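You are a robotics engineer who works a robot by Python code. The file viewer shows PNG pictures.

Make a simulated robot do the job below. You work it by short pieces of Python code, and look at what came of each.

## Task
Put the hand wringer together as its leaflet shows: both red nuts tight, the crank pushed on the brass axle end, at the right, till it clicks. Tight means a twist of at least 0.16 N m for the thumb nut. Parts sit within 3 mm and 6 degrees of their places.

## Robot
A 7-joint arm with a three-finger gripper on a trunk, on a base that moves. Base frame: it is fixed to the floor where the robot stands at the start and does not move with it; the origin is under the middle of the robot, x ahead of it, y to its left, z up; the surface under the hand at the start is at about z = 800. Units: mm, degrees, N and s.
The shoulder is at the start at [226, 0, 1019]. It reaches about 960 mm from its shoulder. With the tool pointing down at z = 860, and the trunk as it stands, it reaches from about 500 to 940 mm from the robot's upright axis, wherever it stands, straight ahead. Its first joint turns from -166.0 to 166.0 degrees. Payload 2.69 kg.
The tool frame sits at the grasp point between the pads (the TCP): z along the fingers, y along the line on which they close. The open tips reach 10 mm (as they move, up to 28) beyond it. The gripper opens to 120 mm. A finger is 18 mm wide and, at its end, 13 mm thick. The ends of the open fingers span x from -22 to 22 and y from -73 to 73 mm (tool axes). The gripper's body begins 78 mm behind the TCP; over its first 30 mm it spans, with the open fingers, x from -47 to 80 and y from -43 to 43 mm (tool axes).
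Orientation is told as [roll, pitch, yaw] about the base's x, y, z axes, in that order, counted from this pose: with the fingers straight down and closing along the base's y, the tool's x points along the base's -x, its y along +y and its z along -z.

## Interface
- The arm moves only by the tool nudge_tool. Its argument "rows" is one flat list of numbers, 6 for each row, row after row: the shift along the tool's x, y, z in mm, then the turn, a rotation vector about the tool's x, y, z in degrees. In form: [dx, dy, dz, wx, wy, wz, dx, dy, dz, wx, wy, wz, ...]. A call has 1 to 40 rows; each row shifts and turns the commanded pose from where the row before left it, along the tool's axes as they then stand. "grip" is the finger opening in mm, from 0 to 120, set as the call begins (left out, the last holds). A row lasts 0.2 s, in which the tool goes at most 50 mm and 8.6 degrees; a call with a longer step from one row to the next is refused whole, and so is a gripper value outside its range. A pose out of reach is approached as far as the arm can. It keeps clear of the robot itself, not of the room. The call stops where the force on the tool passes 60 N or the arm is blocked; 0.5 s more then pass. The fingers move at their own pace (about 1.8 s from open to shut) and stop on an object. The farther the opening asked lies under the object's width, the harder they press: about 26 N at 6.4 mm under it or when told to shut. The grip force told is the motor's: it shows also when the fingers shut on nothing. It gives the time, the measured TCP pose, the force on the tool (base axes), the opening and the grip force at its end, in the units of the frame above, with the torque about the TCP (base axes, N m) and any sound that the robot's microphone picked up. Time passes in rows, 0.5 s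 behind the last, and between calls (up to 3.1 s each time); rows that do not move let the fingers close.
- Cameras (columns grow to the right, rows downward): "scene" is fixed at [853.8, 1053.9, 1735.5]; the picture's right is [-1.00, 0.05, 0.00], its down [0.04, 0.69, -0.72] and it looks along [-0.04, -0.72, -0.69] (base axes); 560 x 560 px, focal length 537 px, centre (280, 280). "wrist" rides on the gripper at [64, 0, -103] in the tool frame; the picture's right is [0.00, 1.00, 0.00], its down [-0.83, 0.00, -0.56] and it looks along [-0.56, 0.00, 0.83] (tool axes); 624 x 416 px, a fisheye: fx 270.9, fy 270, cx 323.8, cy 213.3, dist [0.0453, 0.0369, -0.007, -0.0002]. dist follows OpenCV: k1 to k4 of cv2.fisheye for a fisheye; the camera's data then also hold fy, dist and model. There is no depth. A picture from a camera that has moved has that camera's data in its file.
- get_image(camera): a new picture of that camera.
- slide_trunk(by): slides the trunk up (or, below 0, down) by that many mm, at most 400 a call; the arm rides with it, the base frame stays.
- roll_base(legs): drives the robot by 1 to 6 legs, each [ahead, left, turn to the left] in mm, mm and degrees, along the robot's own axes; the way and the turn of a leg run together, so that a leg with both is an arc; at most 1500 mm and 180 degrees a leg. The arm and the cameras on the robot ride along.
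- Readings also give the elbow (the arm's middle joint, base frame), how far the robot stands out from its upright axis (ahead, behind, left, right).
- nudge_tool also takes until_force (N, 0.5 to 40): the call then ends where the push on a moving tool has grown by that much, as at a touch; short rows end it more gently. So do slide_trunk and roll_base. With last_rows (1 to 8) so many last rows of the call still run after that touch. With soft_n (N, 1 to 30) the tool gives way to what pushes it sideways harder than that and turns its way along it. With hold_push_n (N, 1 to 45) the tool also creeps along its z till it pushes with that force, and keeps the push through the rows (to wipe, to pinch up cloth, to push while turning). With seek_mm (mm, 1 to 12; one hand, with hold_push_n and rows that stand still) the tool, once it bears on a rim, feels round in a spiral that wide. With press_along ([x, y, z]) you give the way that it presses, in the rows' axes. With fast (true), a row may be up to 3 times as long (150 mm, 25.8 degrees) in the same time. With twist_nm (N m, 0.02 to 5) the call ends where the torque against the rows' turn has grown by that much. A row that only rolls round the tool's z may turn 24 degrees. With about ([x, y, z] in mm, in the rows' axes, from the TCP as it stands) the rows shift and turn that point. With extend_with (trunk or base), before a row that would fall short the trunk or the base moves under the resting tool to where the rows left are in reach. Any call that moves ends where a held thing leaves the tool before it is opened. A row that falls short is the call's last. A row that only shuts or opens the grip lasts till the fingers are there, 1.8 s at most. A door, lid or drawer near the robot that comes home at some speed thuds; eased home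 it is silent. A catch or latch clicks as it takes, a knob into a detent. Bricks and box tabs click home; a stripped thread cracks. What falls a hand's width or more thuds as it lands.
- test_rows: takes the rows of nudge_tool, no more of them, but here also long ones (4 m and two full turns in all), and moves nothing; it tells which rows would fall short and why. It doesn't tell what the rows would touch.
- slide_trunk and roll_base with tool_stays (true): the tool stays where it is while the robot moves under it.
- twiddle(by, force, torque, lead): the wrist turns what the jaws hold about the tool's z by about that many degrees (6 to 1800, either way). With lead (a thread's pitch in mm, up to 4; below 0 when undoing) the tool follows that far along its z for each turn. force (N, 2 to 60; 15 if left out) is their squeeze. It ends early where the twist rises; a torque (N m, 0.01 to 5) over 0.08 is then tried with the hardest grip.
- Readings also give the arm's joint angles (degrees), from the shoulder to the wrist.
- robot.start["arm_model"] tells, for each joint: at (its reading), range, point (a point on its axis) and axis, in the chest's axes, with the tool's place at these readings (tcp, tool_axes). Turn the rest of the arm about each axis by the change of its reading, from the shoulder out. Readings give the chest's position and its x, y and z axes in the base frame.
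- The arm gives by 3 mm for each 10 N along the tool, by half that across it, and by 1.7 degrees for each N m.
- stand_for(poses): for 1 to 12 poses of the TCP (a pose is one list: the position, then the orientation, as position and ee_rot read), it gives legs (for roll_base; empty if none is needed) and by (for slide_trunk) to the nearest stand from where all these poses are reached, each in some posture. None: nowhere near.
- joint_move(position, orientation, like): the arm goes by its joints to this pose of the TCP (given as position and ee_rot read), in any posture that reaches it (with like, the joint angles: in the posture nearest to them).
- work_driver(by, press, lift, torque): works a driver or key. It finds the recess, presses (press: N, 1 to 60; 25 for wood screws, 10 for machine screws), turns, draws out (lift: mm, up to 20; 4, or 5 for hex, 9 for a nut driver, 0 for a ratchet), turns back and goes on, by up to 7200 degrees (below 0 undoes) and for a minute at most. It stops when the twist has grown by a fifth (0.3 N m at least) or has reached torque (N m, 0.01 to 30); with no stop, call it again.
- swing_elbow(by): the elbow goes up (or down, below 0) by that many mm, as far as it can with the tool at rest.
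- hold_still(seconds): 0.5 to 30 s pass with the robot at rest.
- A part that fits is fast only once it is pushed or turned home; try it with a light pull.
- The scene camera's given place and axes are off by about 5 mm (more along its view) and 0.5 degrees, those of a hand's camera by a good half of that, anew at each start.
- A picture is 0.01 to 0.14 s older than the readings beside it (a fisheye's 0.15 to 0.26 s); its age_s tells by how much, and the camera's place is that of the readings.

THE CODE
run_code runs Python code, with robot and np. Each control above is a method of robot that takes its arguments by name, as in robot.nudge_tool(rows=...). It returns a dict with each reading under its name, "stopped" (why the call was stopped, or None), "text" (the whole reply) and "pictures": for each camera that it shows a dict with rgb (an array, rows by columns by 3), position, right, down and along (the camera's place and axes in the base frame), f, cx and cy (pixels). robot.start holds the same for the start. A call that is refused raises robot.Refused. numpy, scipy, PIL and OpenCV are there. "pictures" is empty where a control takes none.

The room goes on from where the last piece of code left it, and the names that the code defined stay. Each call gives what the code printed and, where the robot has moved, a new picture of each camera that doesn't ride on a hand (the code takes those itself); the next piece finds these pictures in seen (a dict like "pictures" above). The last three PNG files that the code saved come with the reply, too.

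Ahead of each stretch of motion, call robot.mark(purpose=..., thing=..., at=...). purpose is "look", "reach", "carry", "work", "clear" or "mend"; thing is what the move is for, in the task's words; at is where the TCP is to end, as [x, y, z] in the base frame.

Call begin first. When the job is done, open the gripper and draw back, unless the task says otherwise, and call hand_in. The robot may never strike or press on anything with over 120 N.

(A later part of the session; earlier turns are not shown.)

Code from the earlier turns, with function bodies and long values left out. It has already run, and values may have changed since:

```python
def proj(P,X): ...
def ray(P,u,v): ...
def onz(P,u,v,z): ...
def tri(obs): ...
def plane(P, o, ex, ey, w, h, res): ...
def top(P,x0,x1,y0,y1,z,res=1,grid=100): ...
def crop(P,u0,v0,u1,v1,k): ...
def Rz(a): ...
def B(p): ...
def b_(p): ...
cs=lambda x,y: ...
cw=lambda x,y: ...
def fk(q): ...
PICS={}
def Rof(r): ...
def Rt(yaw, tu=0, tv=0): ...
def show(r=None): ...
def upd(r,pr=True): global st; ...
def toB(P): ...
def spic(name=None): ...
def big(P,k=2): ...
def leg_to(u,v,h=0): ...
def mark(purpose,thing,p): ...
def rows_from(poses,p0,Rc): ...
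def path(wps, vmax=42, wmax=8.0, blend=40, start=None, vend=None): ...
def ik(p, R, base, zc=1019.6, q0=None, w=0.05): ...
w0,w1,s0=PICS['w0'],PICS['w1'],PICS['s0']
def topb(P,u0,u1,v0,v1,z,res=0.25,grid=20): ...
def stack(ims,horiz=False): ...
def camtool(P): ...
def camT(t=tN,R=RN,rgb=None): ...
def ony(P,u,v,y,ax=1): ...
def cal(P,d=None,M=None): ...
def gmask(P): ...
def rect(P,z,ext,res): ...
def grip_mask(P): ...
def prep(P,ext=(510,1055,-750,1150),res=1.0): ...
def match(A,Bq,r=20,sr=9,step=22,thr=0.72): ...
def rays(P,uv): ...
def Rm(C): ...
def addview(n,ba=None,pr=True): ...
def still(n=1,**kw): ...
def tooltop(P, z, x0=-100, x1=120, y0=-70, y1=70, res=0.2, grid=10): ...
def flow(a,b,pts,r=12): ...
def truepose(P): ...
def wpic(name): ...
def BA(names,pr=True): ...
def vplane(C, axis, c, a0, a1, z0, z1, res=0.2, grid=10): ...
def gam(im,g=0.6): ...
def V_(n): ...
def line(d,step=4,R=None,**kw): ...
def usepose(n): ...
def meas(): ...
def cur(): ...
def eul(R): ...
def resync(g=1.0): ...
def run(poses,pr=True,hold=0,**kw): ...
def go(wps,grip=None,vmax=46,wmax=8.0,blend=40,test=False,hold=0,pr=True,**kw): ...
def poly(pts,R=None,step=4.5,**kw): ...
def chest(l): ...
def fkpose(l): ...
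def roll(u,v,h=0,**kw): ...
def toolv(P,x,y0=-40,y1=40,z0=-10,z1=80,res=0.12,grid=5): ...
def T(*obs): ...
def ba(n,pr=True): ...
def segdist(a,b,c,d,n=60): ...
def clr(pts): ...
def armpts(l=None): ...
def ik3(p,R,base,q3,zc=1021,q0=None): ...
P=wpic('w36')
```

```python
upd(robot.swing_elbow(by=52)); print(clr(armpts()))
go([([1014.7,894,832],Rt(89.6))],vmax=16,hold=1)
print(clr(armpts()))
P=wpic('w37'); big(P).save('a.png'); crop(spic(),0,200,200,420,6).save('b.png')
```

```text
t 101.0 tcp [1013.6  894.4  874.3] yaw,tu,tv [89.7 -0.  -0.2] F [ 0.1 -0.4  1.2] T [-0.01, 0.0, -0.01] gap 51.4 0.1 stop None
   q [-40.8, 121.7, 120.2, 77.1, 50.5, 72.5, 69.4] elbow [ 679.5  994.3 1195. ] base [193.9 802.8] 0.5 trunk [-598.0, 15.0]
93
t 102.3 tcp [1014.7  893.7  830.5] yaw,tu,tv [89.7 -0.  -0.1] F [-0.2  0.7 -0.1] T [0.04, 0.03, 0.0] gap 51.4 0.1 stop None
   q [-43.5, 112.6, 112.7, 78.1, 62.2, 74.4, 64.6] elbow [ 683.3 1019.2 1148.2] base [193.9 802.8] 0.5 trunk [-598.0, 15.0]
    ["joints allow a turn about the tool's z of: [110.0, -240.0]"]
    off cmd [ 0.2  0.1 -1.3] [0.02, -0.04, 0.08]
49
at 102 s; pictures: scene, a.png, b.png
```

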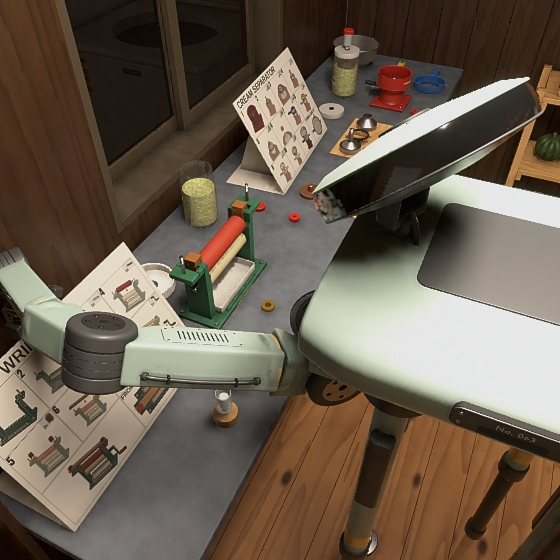

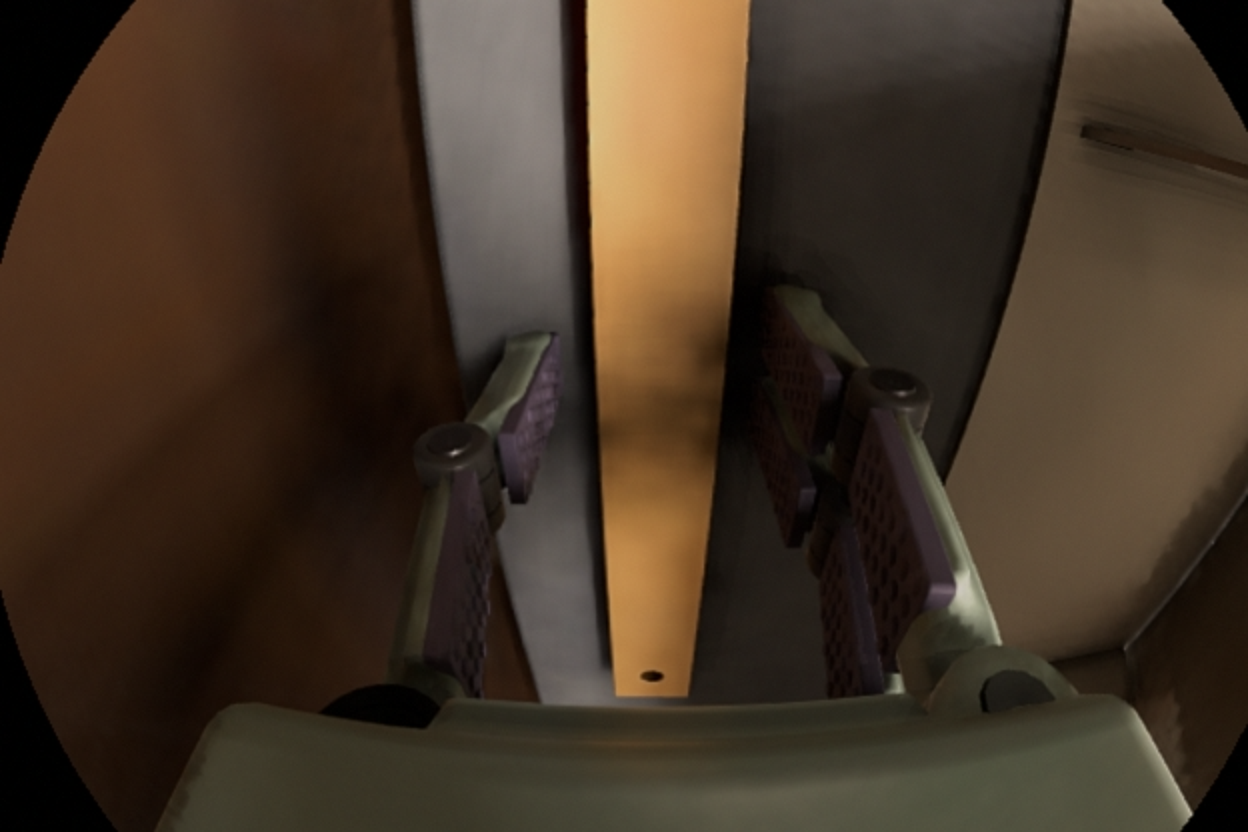

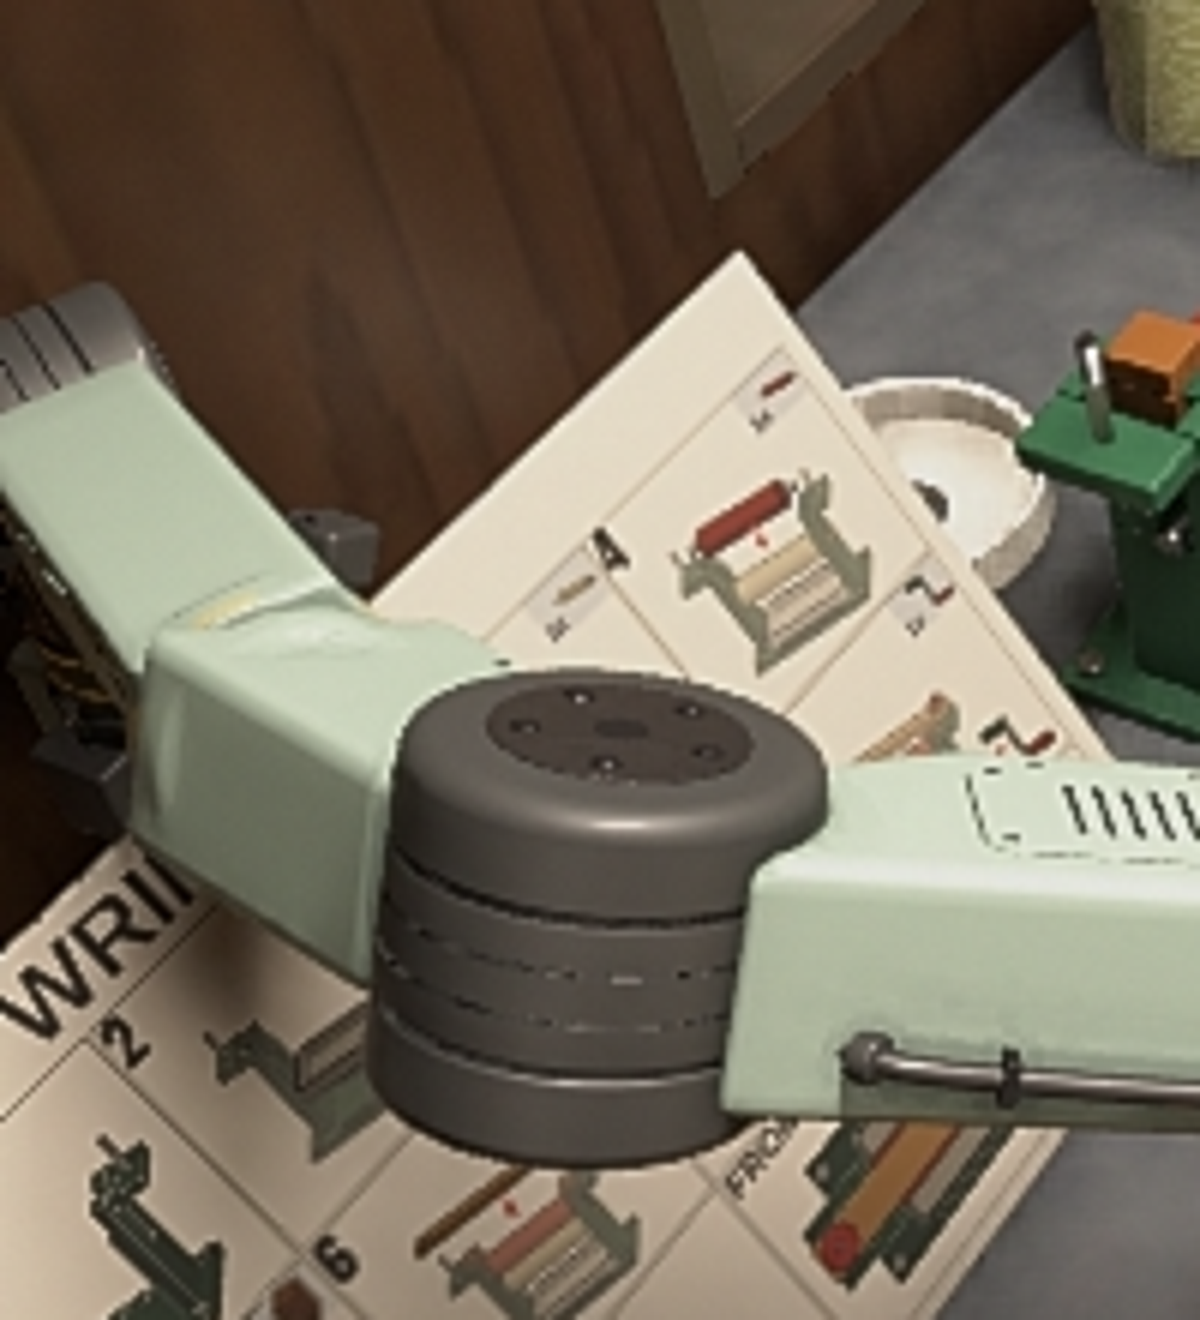

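```python
upd(robot.swing_elbow(by=45)); print(clr(armpts()))
still(1,grip=22); print(clr(armpts()))
P=wpic('w38'); print(meas()[0]); tooltop(P,18.5,-175,100,-30,30,0.2).save('b.png')
```

```text
t 103.2 tcp [1014.8  893.2  831. ] yaw,tu,tv [89.6 -0.  -0.2] F [-0.5  1.  -0.6] T [-0.01, -0.0, 0.0] gap 51.4 0.1 stop None
   q [-38.1, 121.0, 127.1, 78.1, 48.3, 66.4, 70.5] elbow [ 686.8  984.3 1188.8] base [193.9 802.8] 0.5 trunk [-598.0, 15.0]
66
t 104.1 tcp [1014.7  893.4  831. ] yaw,tu,tv [89.6 -0.  -0.2] F [-0.4  0.   0.6] T [0.01, 0.04, -0.03] gap 32.2 25.7 stop None
   q [-38.2, 120.9, 126.9, 78.1, 48.4, 66.4, 70.4] elbow [ 685.4  986.5 1189.8] base [193.9 802.8] 0.5 trunk [-598.0, 15.0]
    ['mean force: [0.14, 0.07, 0.16]', "joints allow a turn about the tool's z of: [110.0, -240.0]"]
66
[1015.6  893.4  831.3]
at 104 s; pictures: scene, b.png
```

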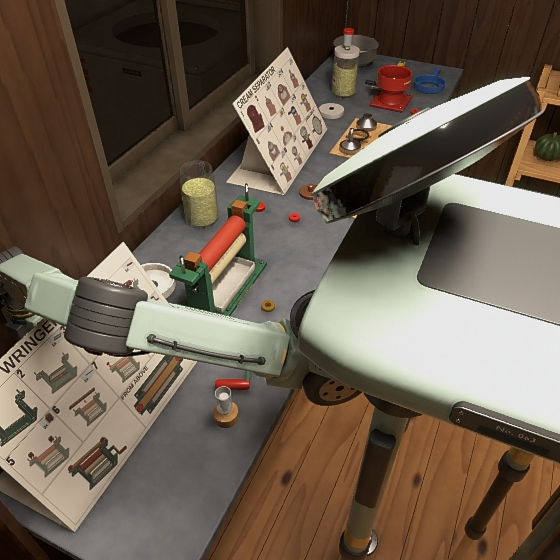

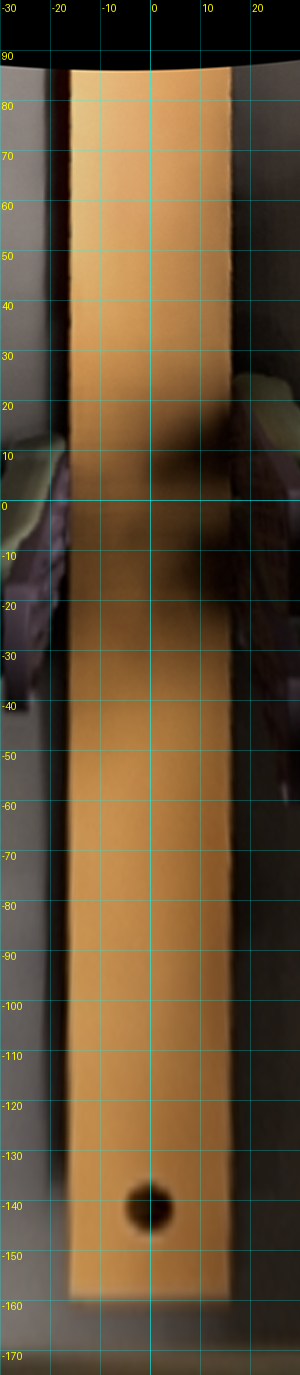

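```python
mark('carry','top bar',[782.5,549,1018])
wps=[([1014,893.5,990],Rt(89.7)),([975,800,1090],Rt(89.8)),([935,560,1100],Rt(90)),([800,549,1090],Rt(90)),([782.5,549,1062],Rt(89.95))]
go(wps,test=True,vmax=44,blend=45)
ps=path(wps,44,8,45); print(np.array([p for p,_ in ps]))
```

```text
18 every row is in reach
[[1014.7  894.   852.4]
 [1014.5  893.8  894. ]
 [1014.3  893.7  935.5]
 [1012.4  889.5  976.6]
 [1004.8  871.3 1012.9]
 [ 993.5  844.4 1042.5]
 [ 982.2  816.1 1070.6]
 [ 972.3  780.2 1088.3]
 [ 964.9  739.6 1092.5]
 [ 958.1  698.7 1094.2]
 [ 951.3  657.7 1095.9]
 [ 944.5  616.8 1097.6]
 [ 932.1  577.6 1098.8]
 [ 897.3  557.2 1097.2]
 [ 856.   553.6 1094.1]
 [ 814.7  550.2 1091.1]
 [ 790.2  549.  1074.3]
 [ 782.5  549.  1062. ]]
at 104 s; pictures: scene
```

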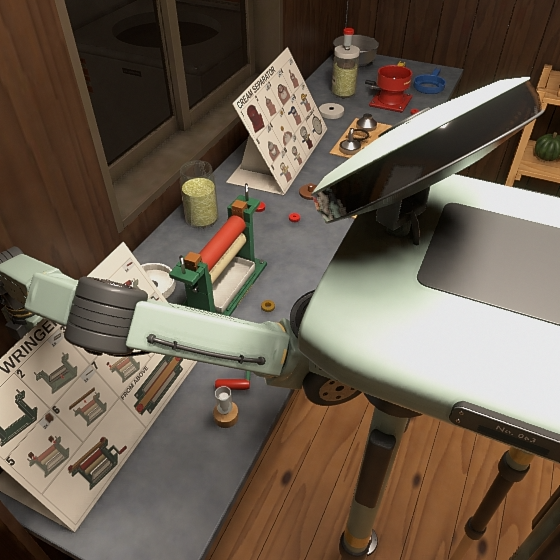

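```python
wps=[([1014,893.5,990],Rt(89.7)),([975,800,1090],Rt(89.8)),([935,560,1100],Rt(90)),([850,549,1092],Rt(90)),([812,549,1062],Rt(89.95))]
go(wps,vmax=44,blend=45,hold=2)
P=wpic('w39'); big(P).save('a.png'); ba('w39')
stack([tooltop(PICS[n],18.5,-175,100,-30,50,0.2) for n in ('w38','w39')],True).save('b.png')
stack([crop(PICS[n],*c,14) for n,c in (('w39',(305,290,375,360)),('w33',(305,250,350,305)),('w32',(305,210,350,260)))],True).save('c.png')
```

```text
t 108.0 tcp [ 812.7  550.  1059.7] yaw,tu,tv [90.2 -0.1 -0. ] F [-0.9 -0.2  0.3] T [-0.01, 0.0, 0.01] gap 32.2 25.5 stop None
   q [-20.3, 117.9, 73.3, 93.5, 60.3, 103.0, 9.5] elbow [ 723.4  886.1 1197.3] base [193.9 802.8] 0.5 trunk [-598.0, 15.0]
    ['mean force: [-0.68, 0.19, -0.98]', "joints allow a turn about the tool's z of: [160.0, -180.0]"]
    off cmd [ 0.5  1.2 -1.5] [-0.05, 0.01, 0.17]
matches 157
pose [ 813.2  549.7 1060.7] [90.17, 0.03, -0.14] vs read [0.4 0.  0. ] mount [  65.    -3.4 -101.4] z 798.0
at 108 s; pictures: scene, a.png, b.png
```

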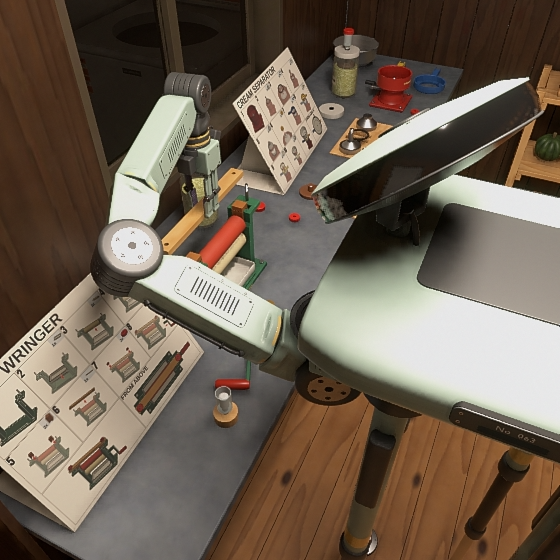

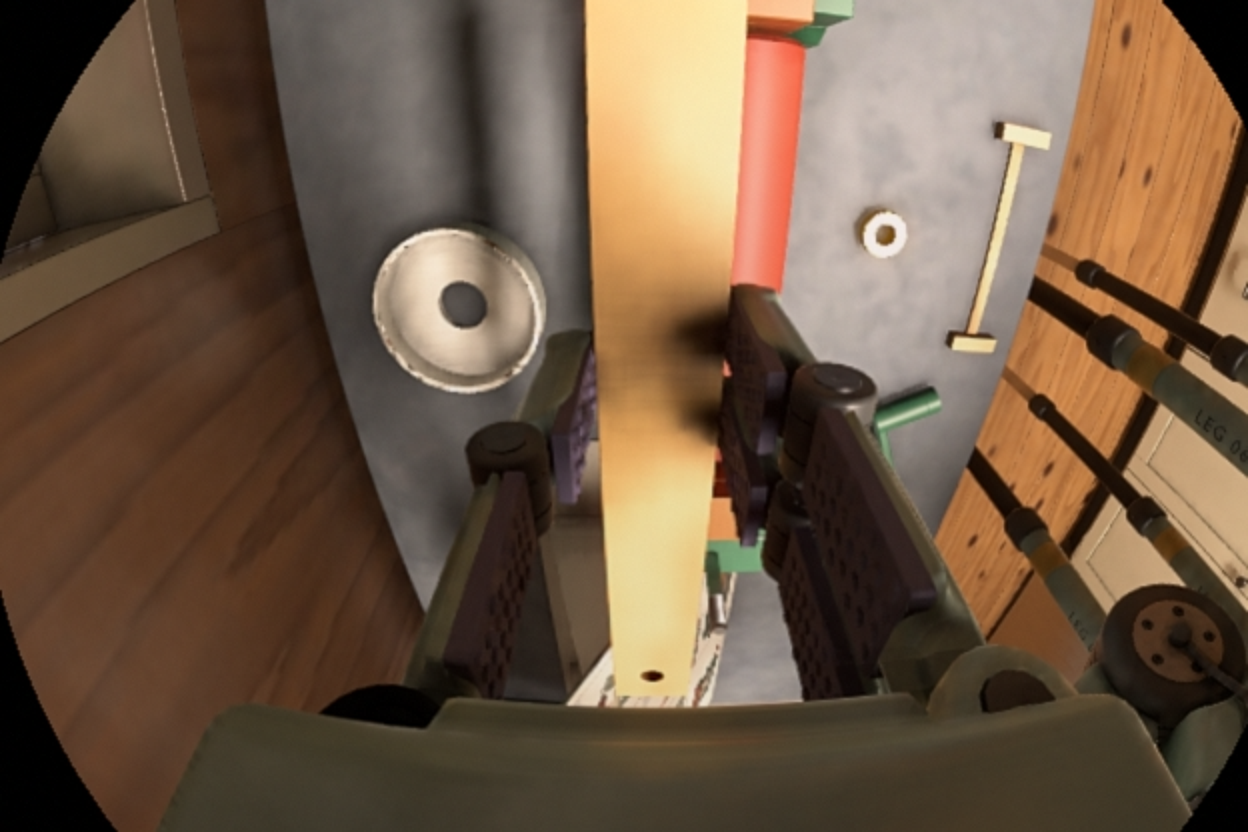

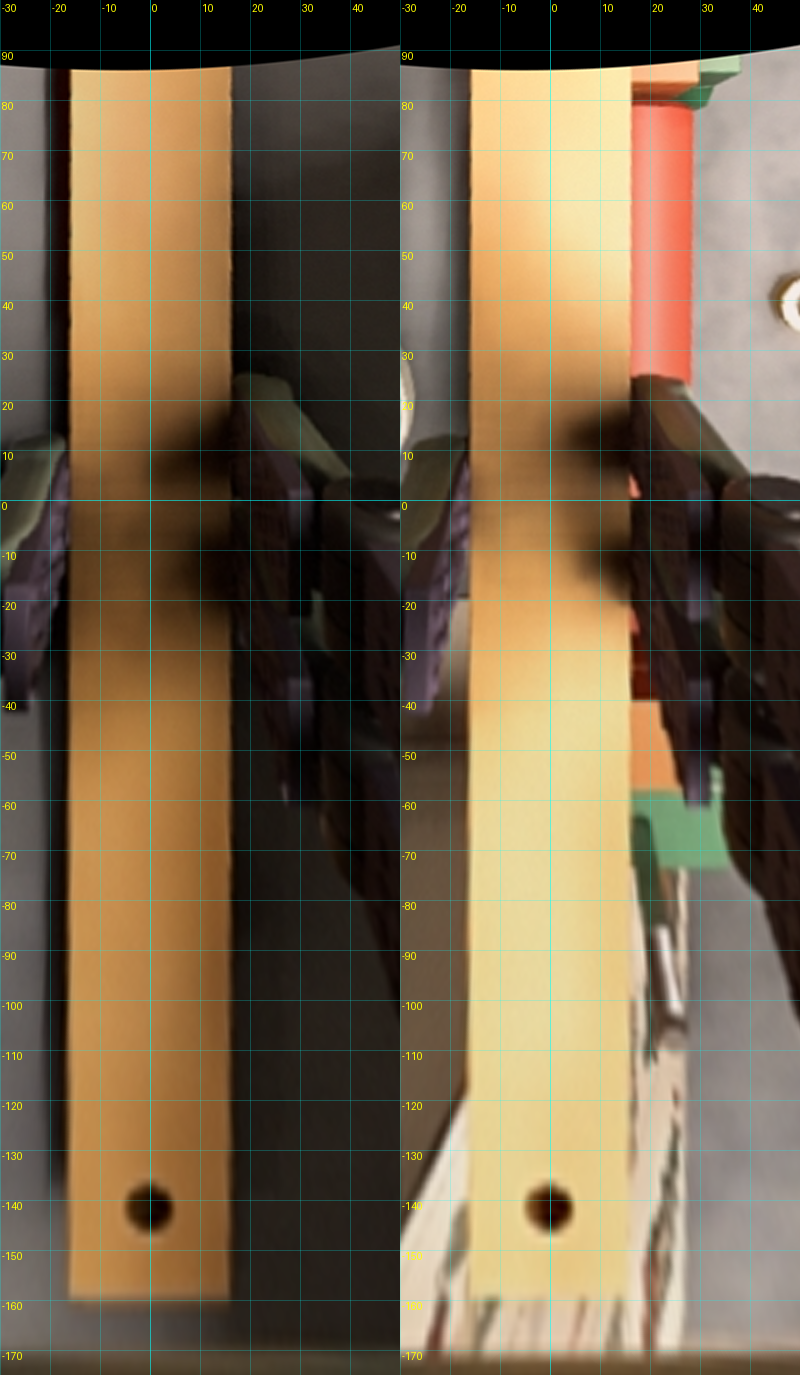

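```python
def savg(n=8):
    Q=dict(s0); Q['rgb']=np.mean([robot.get_image(camera='scene')['pictures']['scene']['rgb'].astype(float) for i in range(n)],0).astype(np.uint8); return Q
SA=savg()
stack([gam(topb(V_(n),767,797,675,705,1019,0.08,5),0.7) for n in ('w32','w33','w39','w26')],True).save('a.png')
stack([gam(topb(V_(n),767,797,393,423,1019,0.08,5),0.7) for n in ('w22','w26','w27','w28')],True).save('b.png')
stack([topb(SA,765,845,380,440,1019,0.1,5),topb(SA,765,845,380,440,1060.7-18.5,0.1,5)],True).save('c.png')
```

```text
at 108 s; pictures: a.png, b.png, c.png
```

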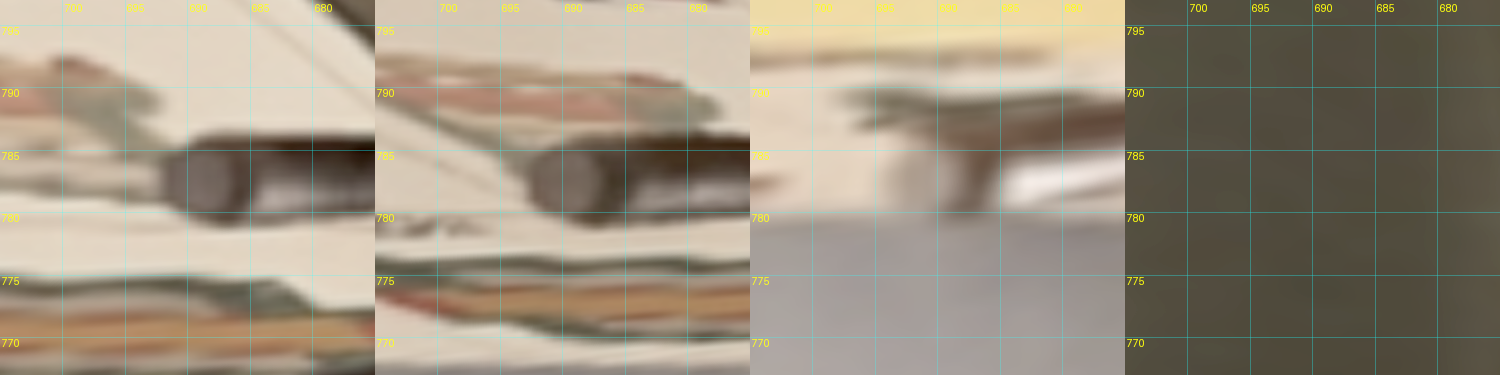

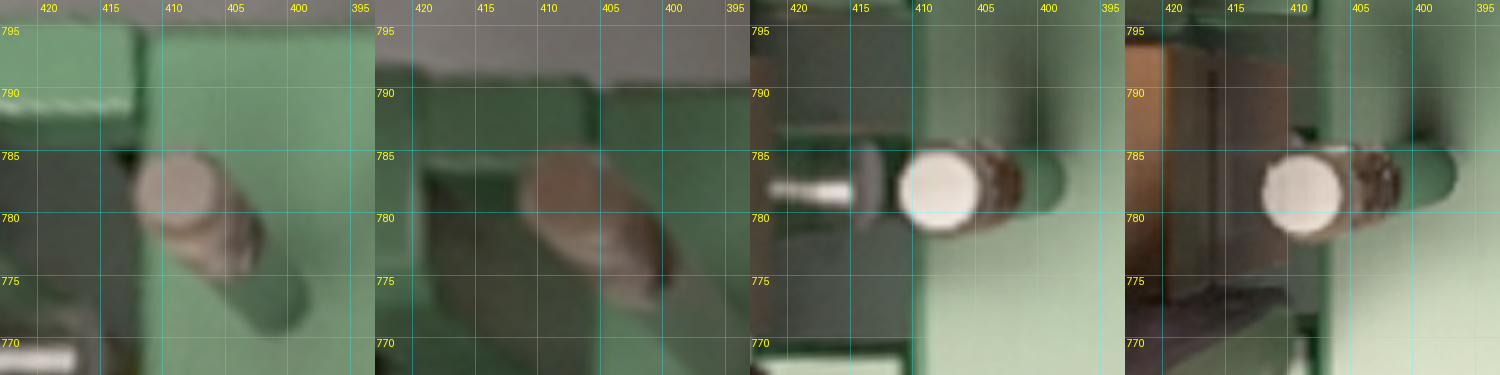

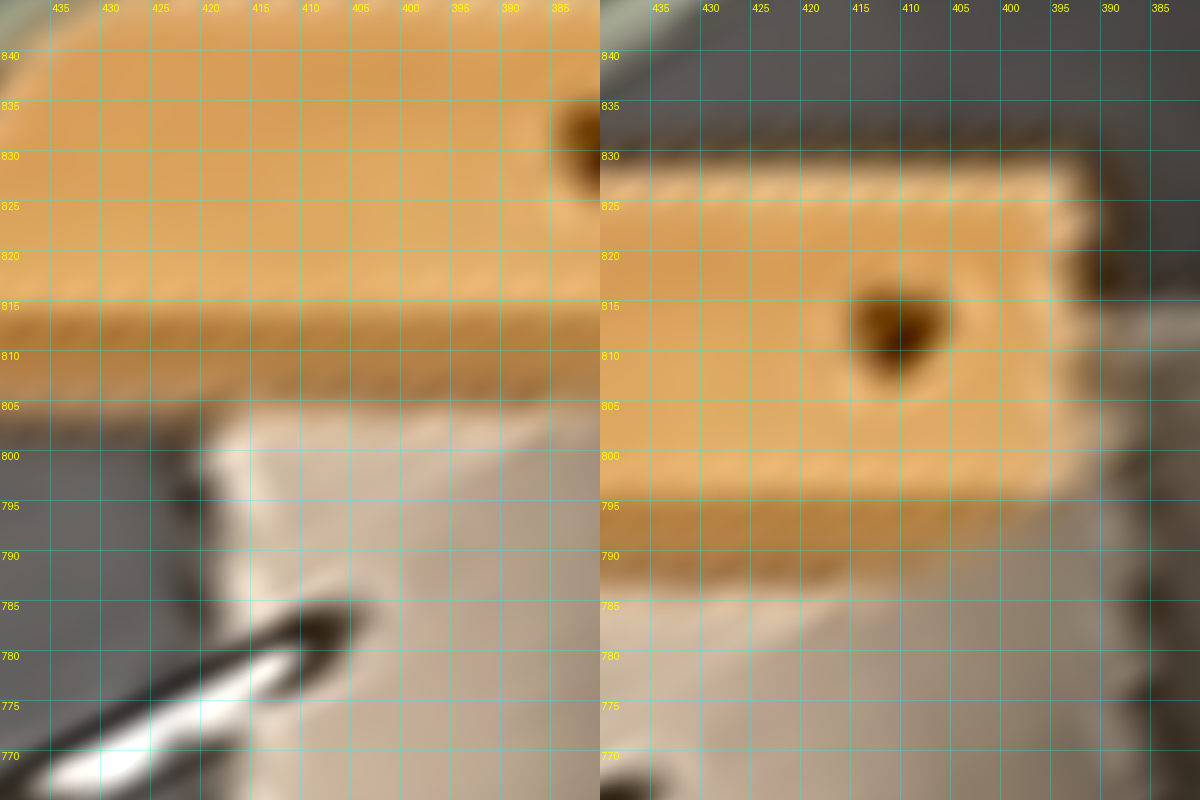

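```python
print(cur()[0],eul(cur()[1]))
go([([790,547.9,1060],Rt(89.75)),([781.7,547.9,1057],Rt(89.75))],vmax=16,hold=2)
P=wpic('w40'); ba('w40'); big(P).save('a.png')
SA=savg(); stack([topb(SA,755,815,380,440,PICS['w40']['pose'][0][2]-18.5,0.1,5)],True).save('c.png')
```

```text
[ 812.1  549.3 1061.6] [89.99, -0.01, 0.0]
t 109.3 tcp [ 780.9  548.7 1057.6] yaw,tu,tv [89.7  0.   0.1] F [-0.1  0.4 -1.6] T [0.01, 0.02, 0.02] gap 32.2 25.5 stop None
   q [-21.7, 118.3, 71.5, 99.0, 58.3, 101.7, 5.3] elbow [ 720.9  895.2 1203.2] base [193.9 802.8] 0.5 trunk [-598.0, 15.0]
    ['mean force: [0.1, 0.32, -0.69]', "joints allow a turn about the tool's z of: [170.0, -180.0]"]
    off cmd [-0.8  1.3  0.3] [0.02, 0.15, -0.03]
matches 114
pose [ 781.3  548.7 1057.5] [89.77, -0.03, 0.02] vs read [ 0.  -0.1 -0.2] mount [  65.    -3.4 -101.4] z 797.8
at 109 s; pictures: scene, a.png, c.png
```

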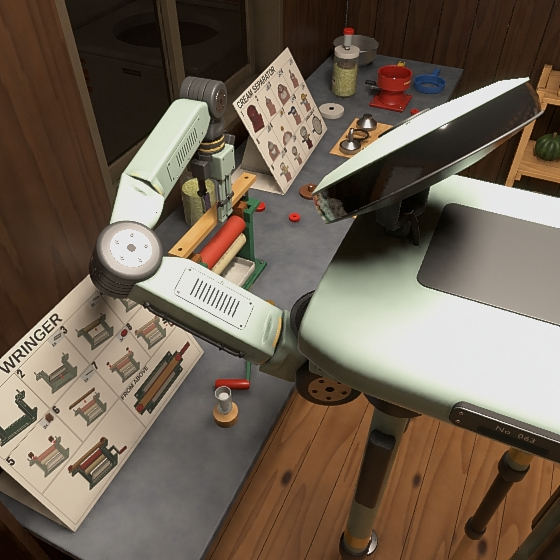

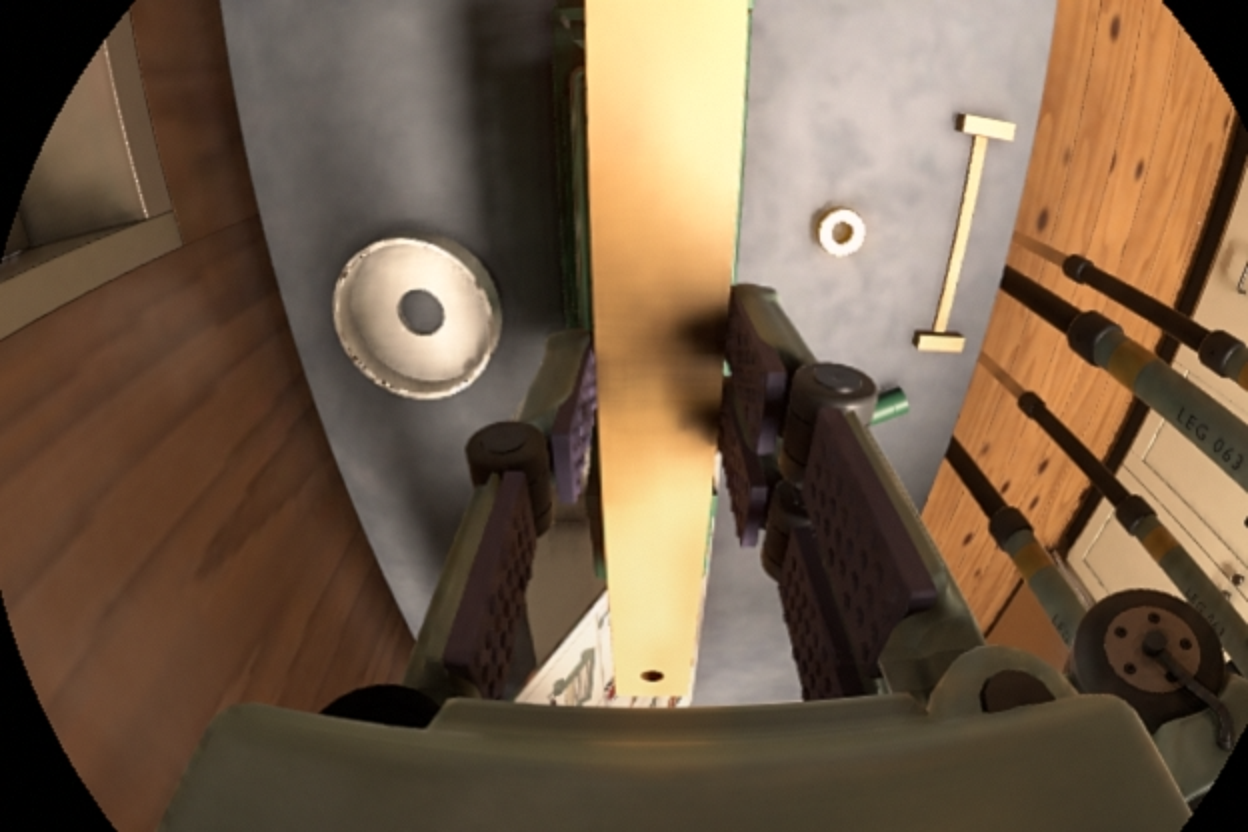

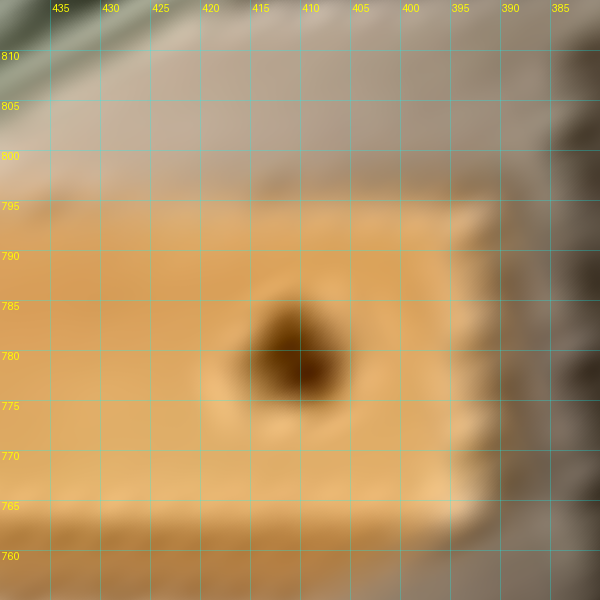

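```python
p=cur()[0]+[0.9,-0.8,0]
poly([(p[0],p[1],1055),(p[0],p[1],1012)],step=2.5,until_force=5,soft_n=3)
P=wpic('w41'); big(P).save('a.png'); print(meas()[0],eul(meas()[1]))
crop(spic(),150,130,290,300,7).save('c.png')
```

```text
t 113.3 tcp [ 781.3  549.6 1019.7] yaw,tu,tv [89.7  0.   0.1] F [-0.3  0.2 -0.6] T [0.01, -0.03, 0.0] gap 32.2 25.5 stop stopped in row 18: the force on the tool changed by as much as was asked; the commanded pose now lies on the row's line, as far along as the tool got
   q [-22.2, 115.8, 74.0, 102.8, 60.8, 98.3, 4.2] elbow [ 723.9  900.8 1186.2] base [194.  802.9] 0.5 trunk [-598.0, 15.0]
    ["joints allow a turn about the tool's z of: [170.0, -180.0]", "stopped in row 18: the force on the tool changed by as much as was asked; the commanded pose now lies on the row's line, as far along as the tool got"]
[ 781.7  548.8 1020.5] [89.78, -0.03, 0.14]
at 113 s; pictures: scene, a.png, c.png
```

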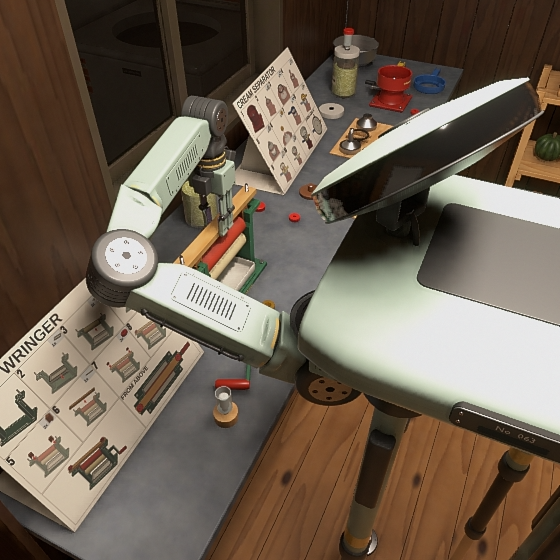

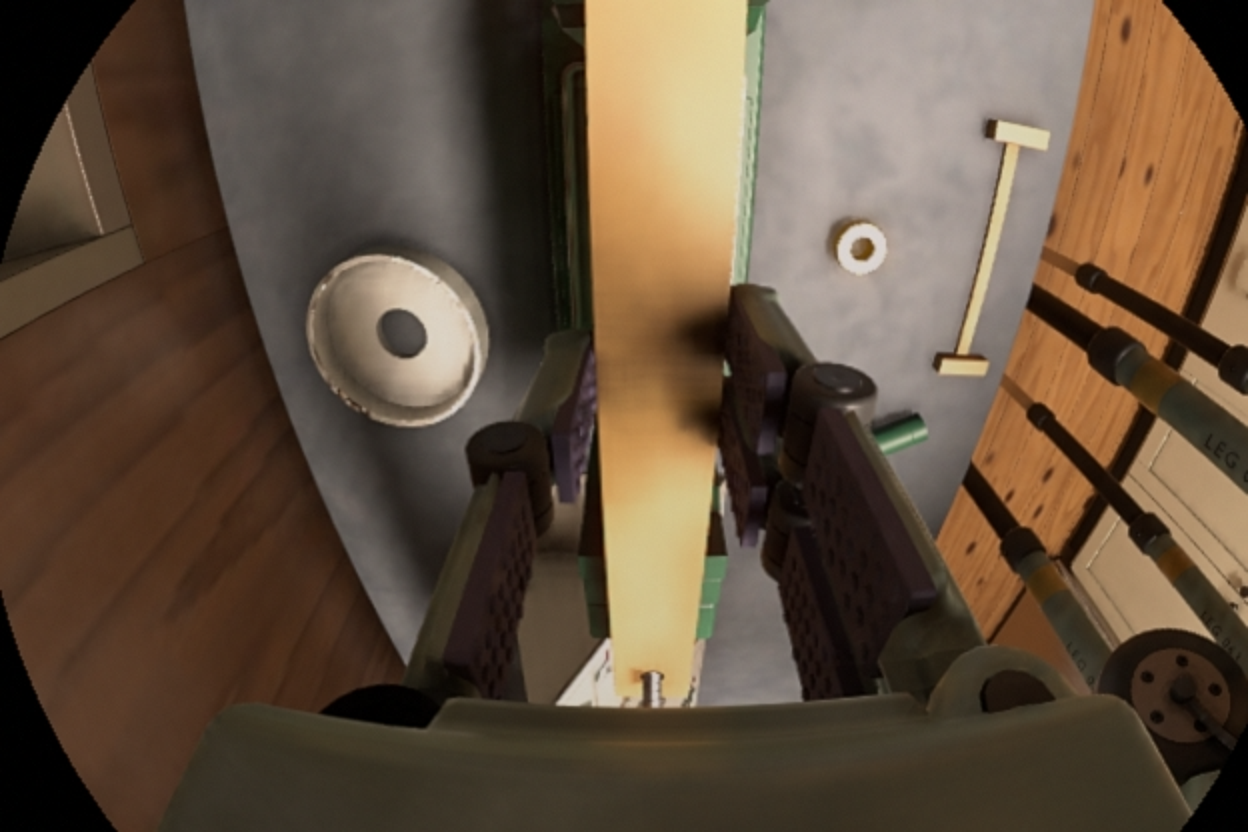

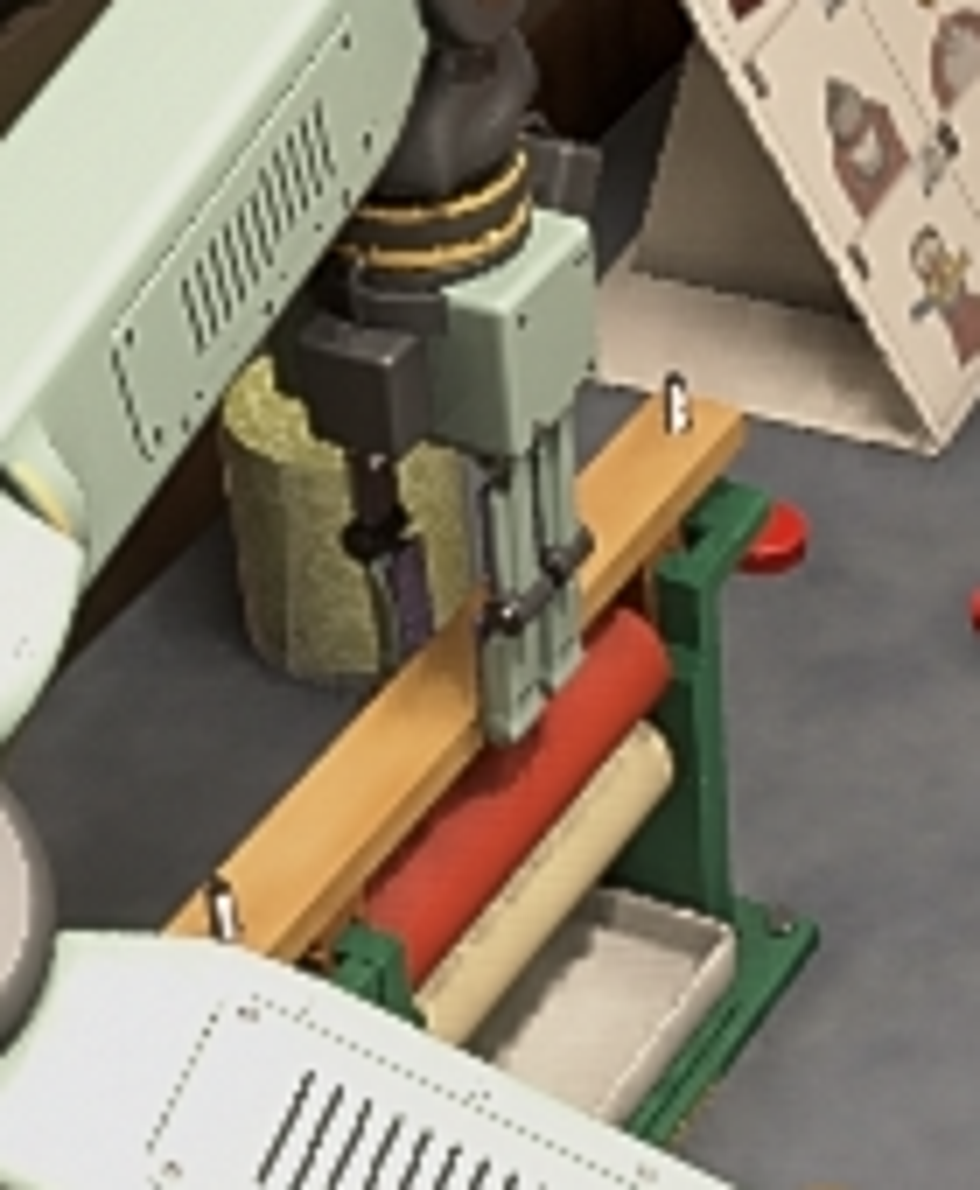

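```python
mark('clear','top bar',[815,555,1085])
still(1,grip=50)
go([([782,549,1060],None),([820,555,1085],Rt(90))],vmax=36,blend=20)
mark('reach','near red nut',[733,226,830])
roll(105,470,0)
P=wpic('w42'); big(P).save('a.png')
stack([gam(topb(V_(n),705,765,195,255,810,0.15,5),0.7) for n in ('w42','w2','w12','w1','s0')],True).save('b.png')
stack([gam(topb(V_(n),705,765,195,255,798,0.15,5),0.7) for n in ('w42','w2','w12','w1','s0')],True).save('c.png')
```

```text
t 114.1 tcp [ 781.2  549.6 1019.7] yaw,tu,tv [89.7  0.   0.1] F [-0.1 -0.2 -0.9] T [-0.03, -0.03, 0.0] gap 50.3 0.1 stop None
   q [-22.2, 115.8, 74.0, 102.9, 60.8, 98.3, 4.2] elbow [ 723.9  900.8 1186.2] base [193.9 802.8] 0.5 trunk [-598.0, 15.0]
    ['mean force: [0.05, 0.03, 0.04]', "joints allow a turn about the tool's z of: [170.0, -180.0]"]
t 115.4 tcp [ 820.7  553.3 1085.3] yaw,tu,tv [90.2  0.1 -0.2] F [-0.3 -0.6 -0.5] T [0.02, 0.01, 0.01] gap 50.3 0.0 stop None
   q [-18.7, 116.9, 70.2, 89.3, 62.0, 108.0, 10.4] elbow [ 727.7  879.2 1194.7] base [193.9 802.8] 0.5 trunk [-598.0, 15.0]
    ["joints allow a turn about the tool's z of: [160.0, -180.0]"]
    off cmd [ 0.6 -1.5  0.3] [0.1, -0.15, 0.16]
t 118.5 tcp [ 730.8  225.5 1086.4] yaw,tu,tv [90.   0.1 -0.2] F [-0.7  1.1 -0.1] T [-0.03, 0.01, -0.06] gap 50.3 0.0 stop None
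   q [-18.7, 117.0, 70.2, 89.3, 62.0, 108.0, 10.4] elbow [ 640.9  550.3 1194.5] base [102.3 479.8] 0.1 trunk [-597.0, 16.0]
    off cmd [ 0.6 -0.9  1.4]
at 119 s; pictures: scene, a.png, b.png, c.png
```

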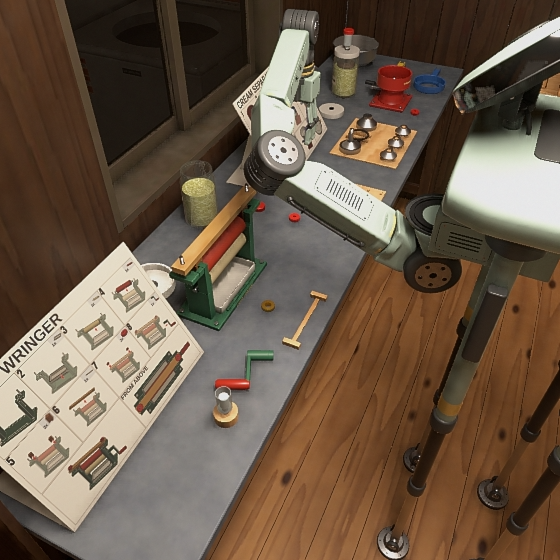

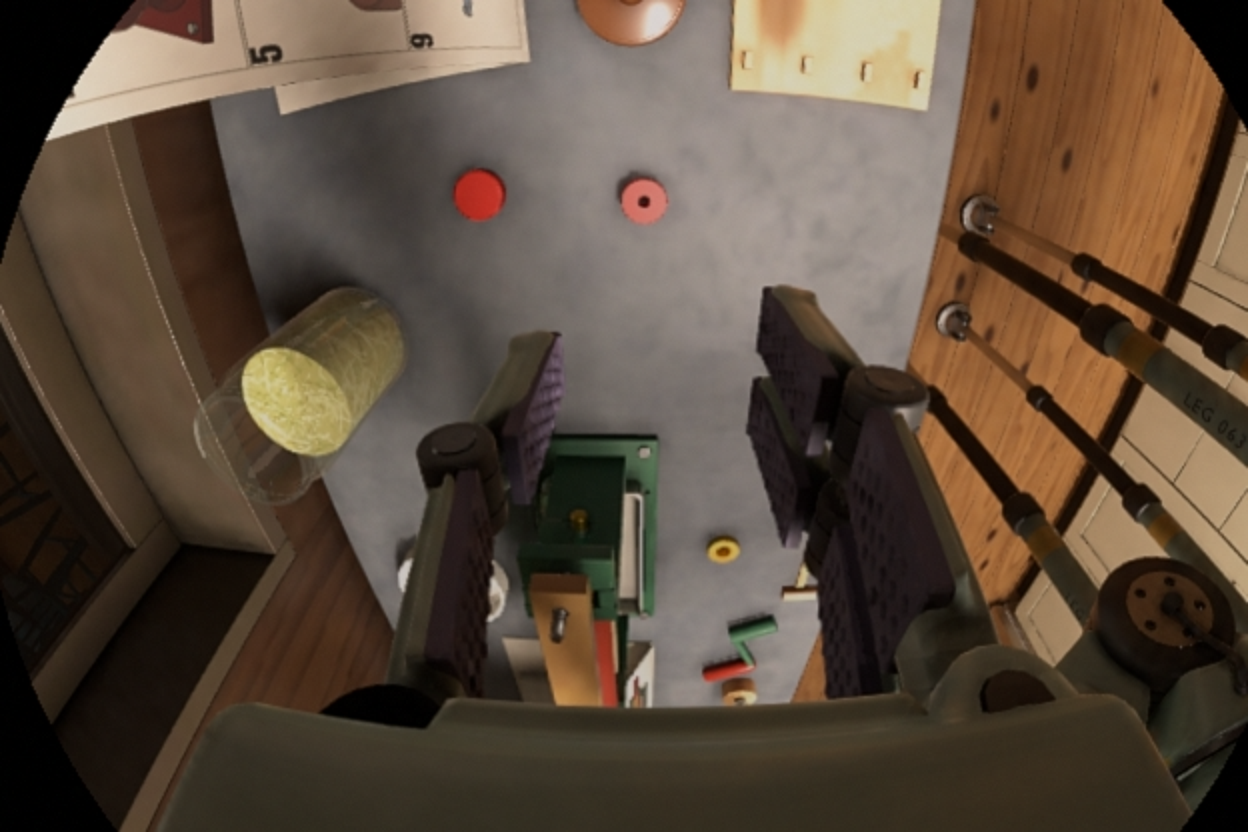

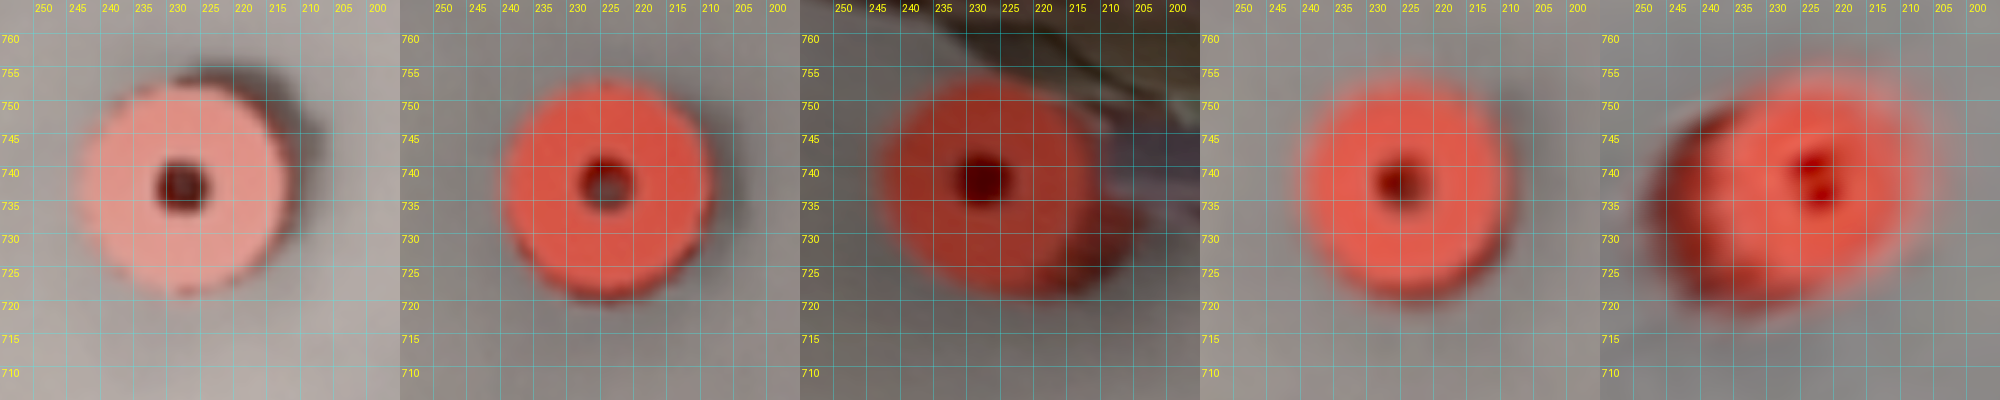

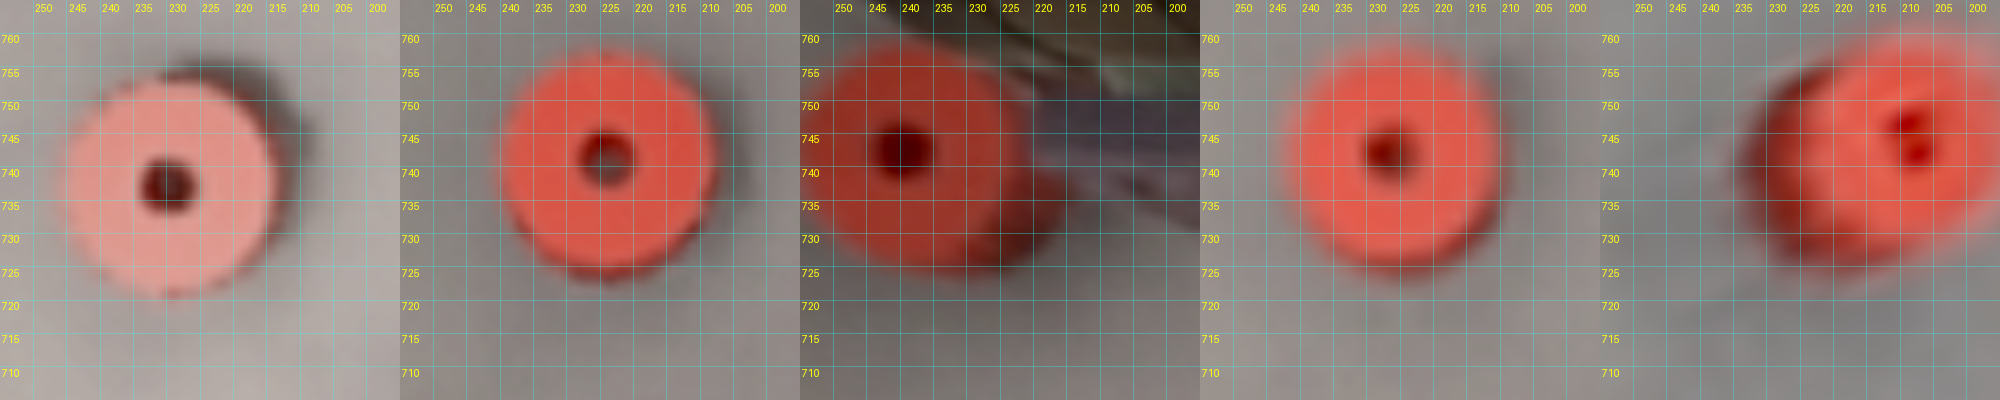

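```python
go([([737.3,224.5,900],Rt(90)),([737.3,224.5,850],Rt(90))],vmax=46,hold=2)
P=wpic('w43'); big(P).save('a.png'); print(meas()[0])
stack([gam(topb(V_(n),705,765,195,255,811.5,0.1,5),0.7) for n in ('w43','w2')],True).save('b.png')
stack([gam(crop(PICS[n],*c,16),0.5) for n,c in (('w42',(265,240,315,290)),)],True).save('c.png')
```

```text
t 120.4 tcp [737.2 223.  849.9] yaw,tu,tv [90.   0.1 -0.2] F [0.6 0.6 0.2] T [-0.03, 0.02, 0.03] gap 50.3 0.0 stop None
   q [-21.6, 100.6, 88.2, 106.7, 79.5, 88.7, 5.1] elbow [ 673.6  578.1 1086.3] base [102.1 479.5] 0.1 trunk [-597.0, 16.0]
    ['mean force: [-0.15, 0.04, -0.57]', "joints allow a turn about the tool's z of: [160.0, -180.0]"]
    off cmd [-0.3 -1.6 -0.1] [0.07, -0.18, -0.09]
[737.2 222.9 850. ]
at 120 s; pictures: scene, a.png, b.png, c.png
```

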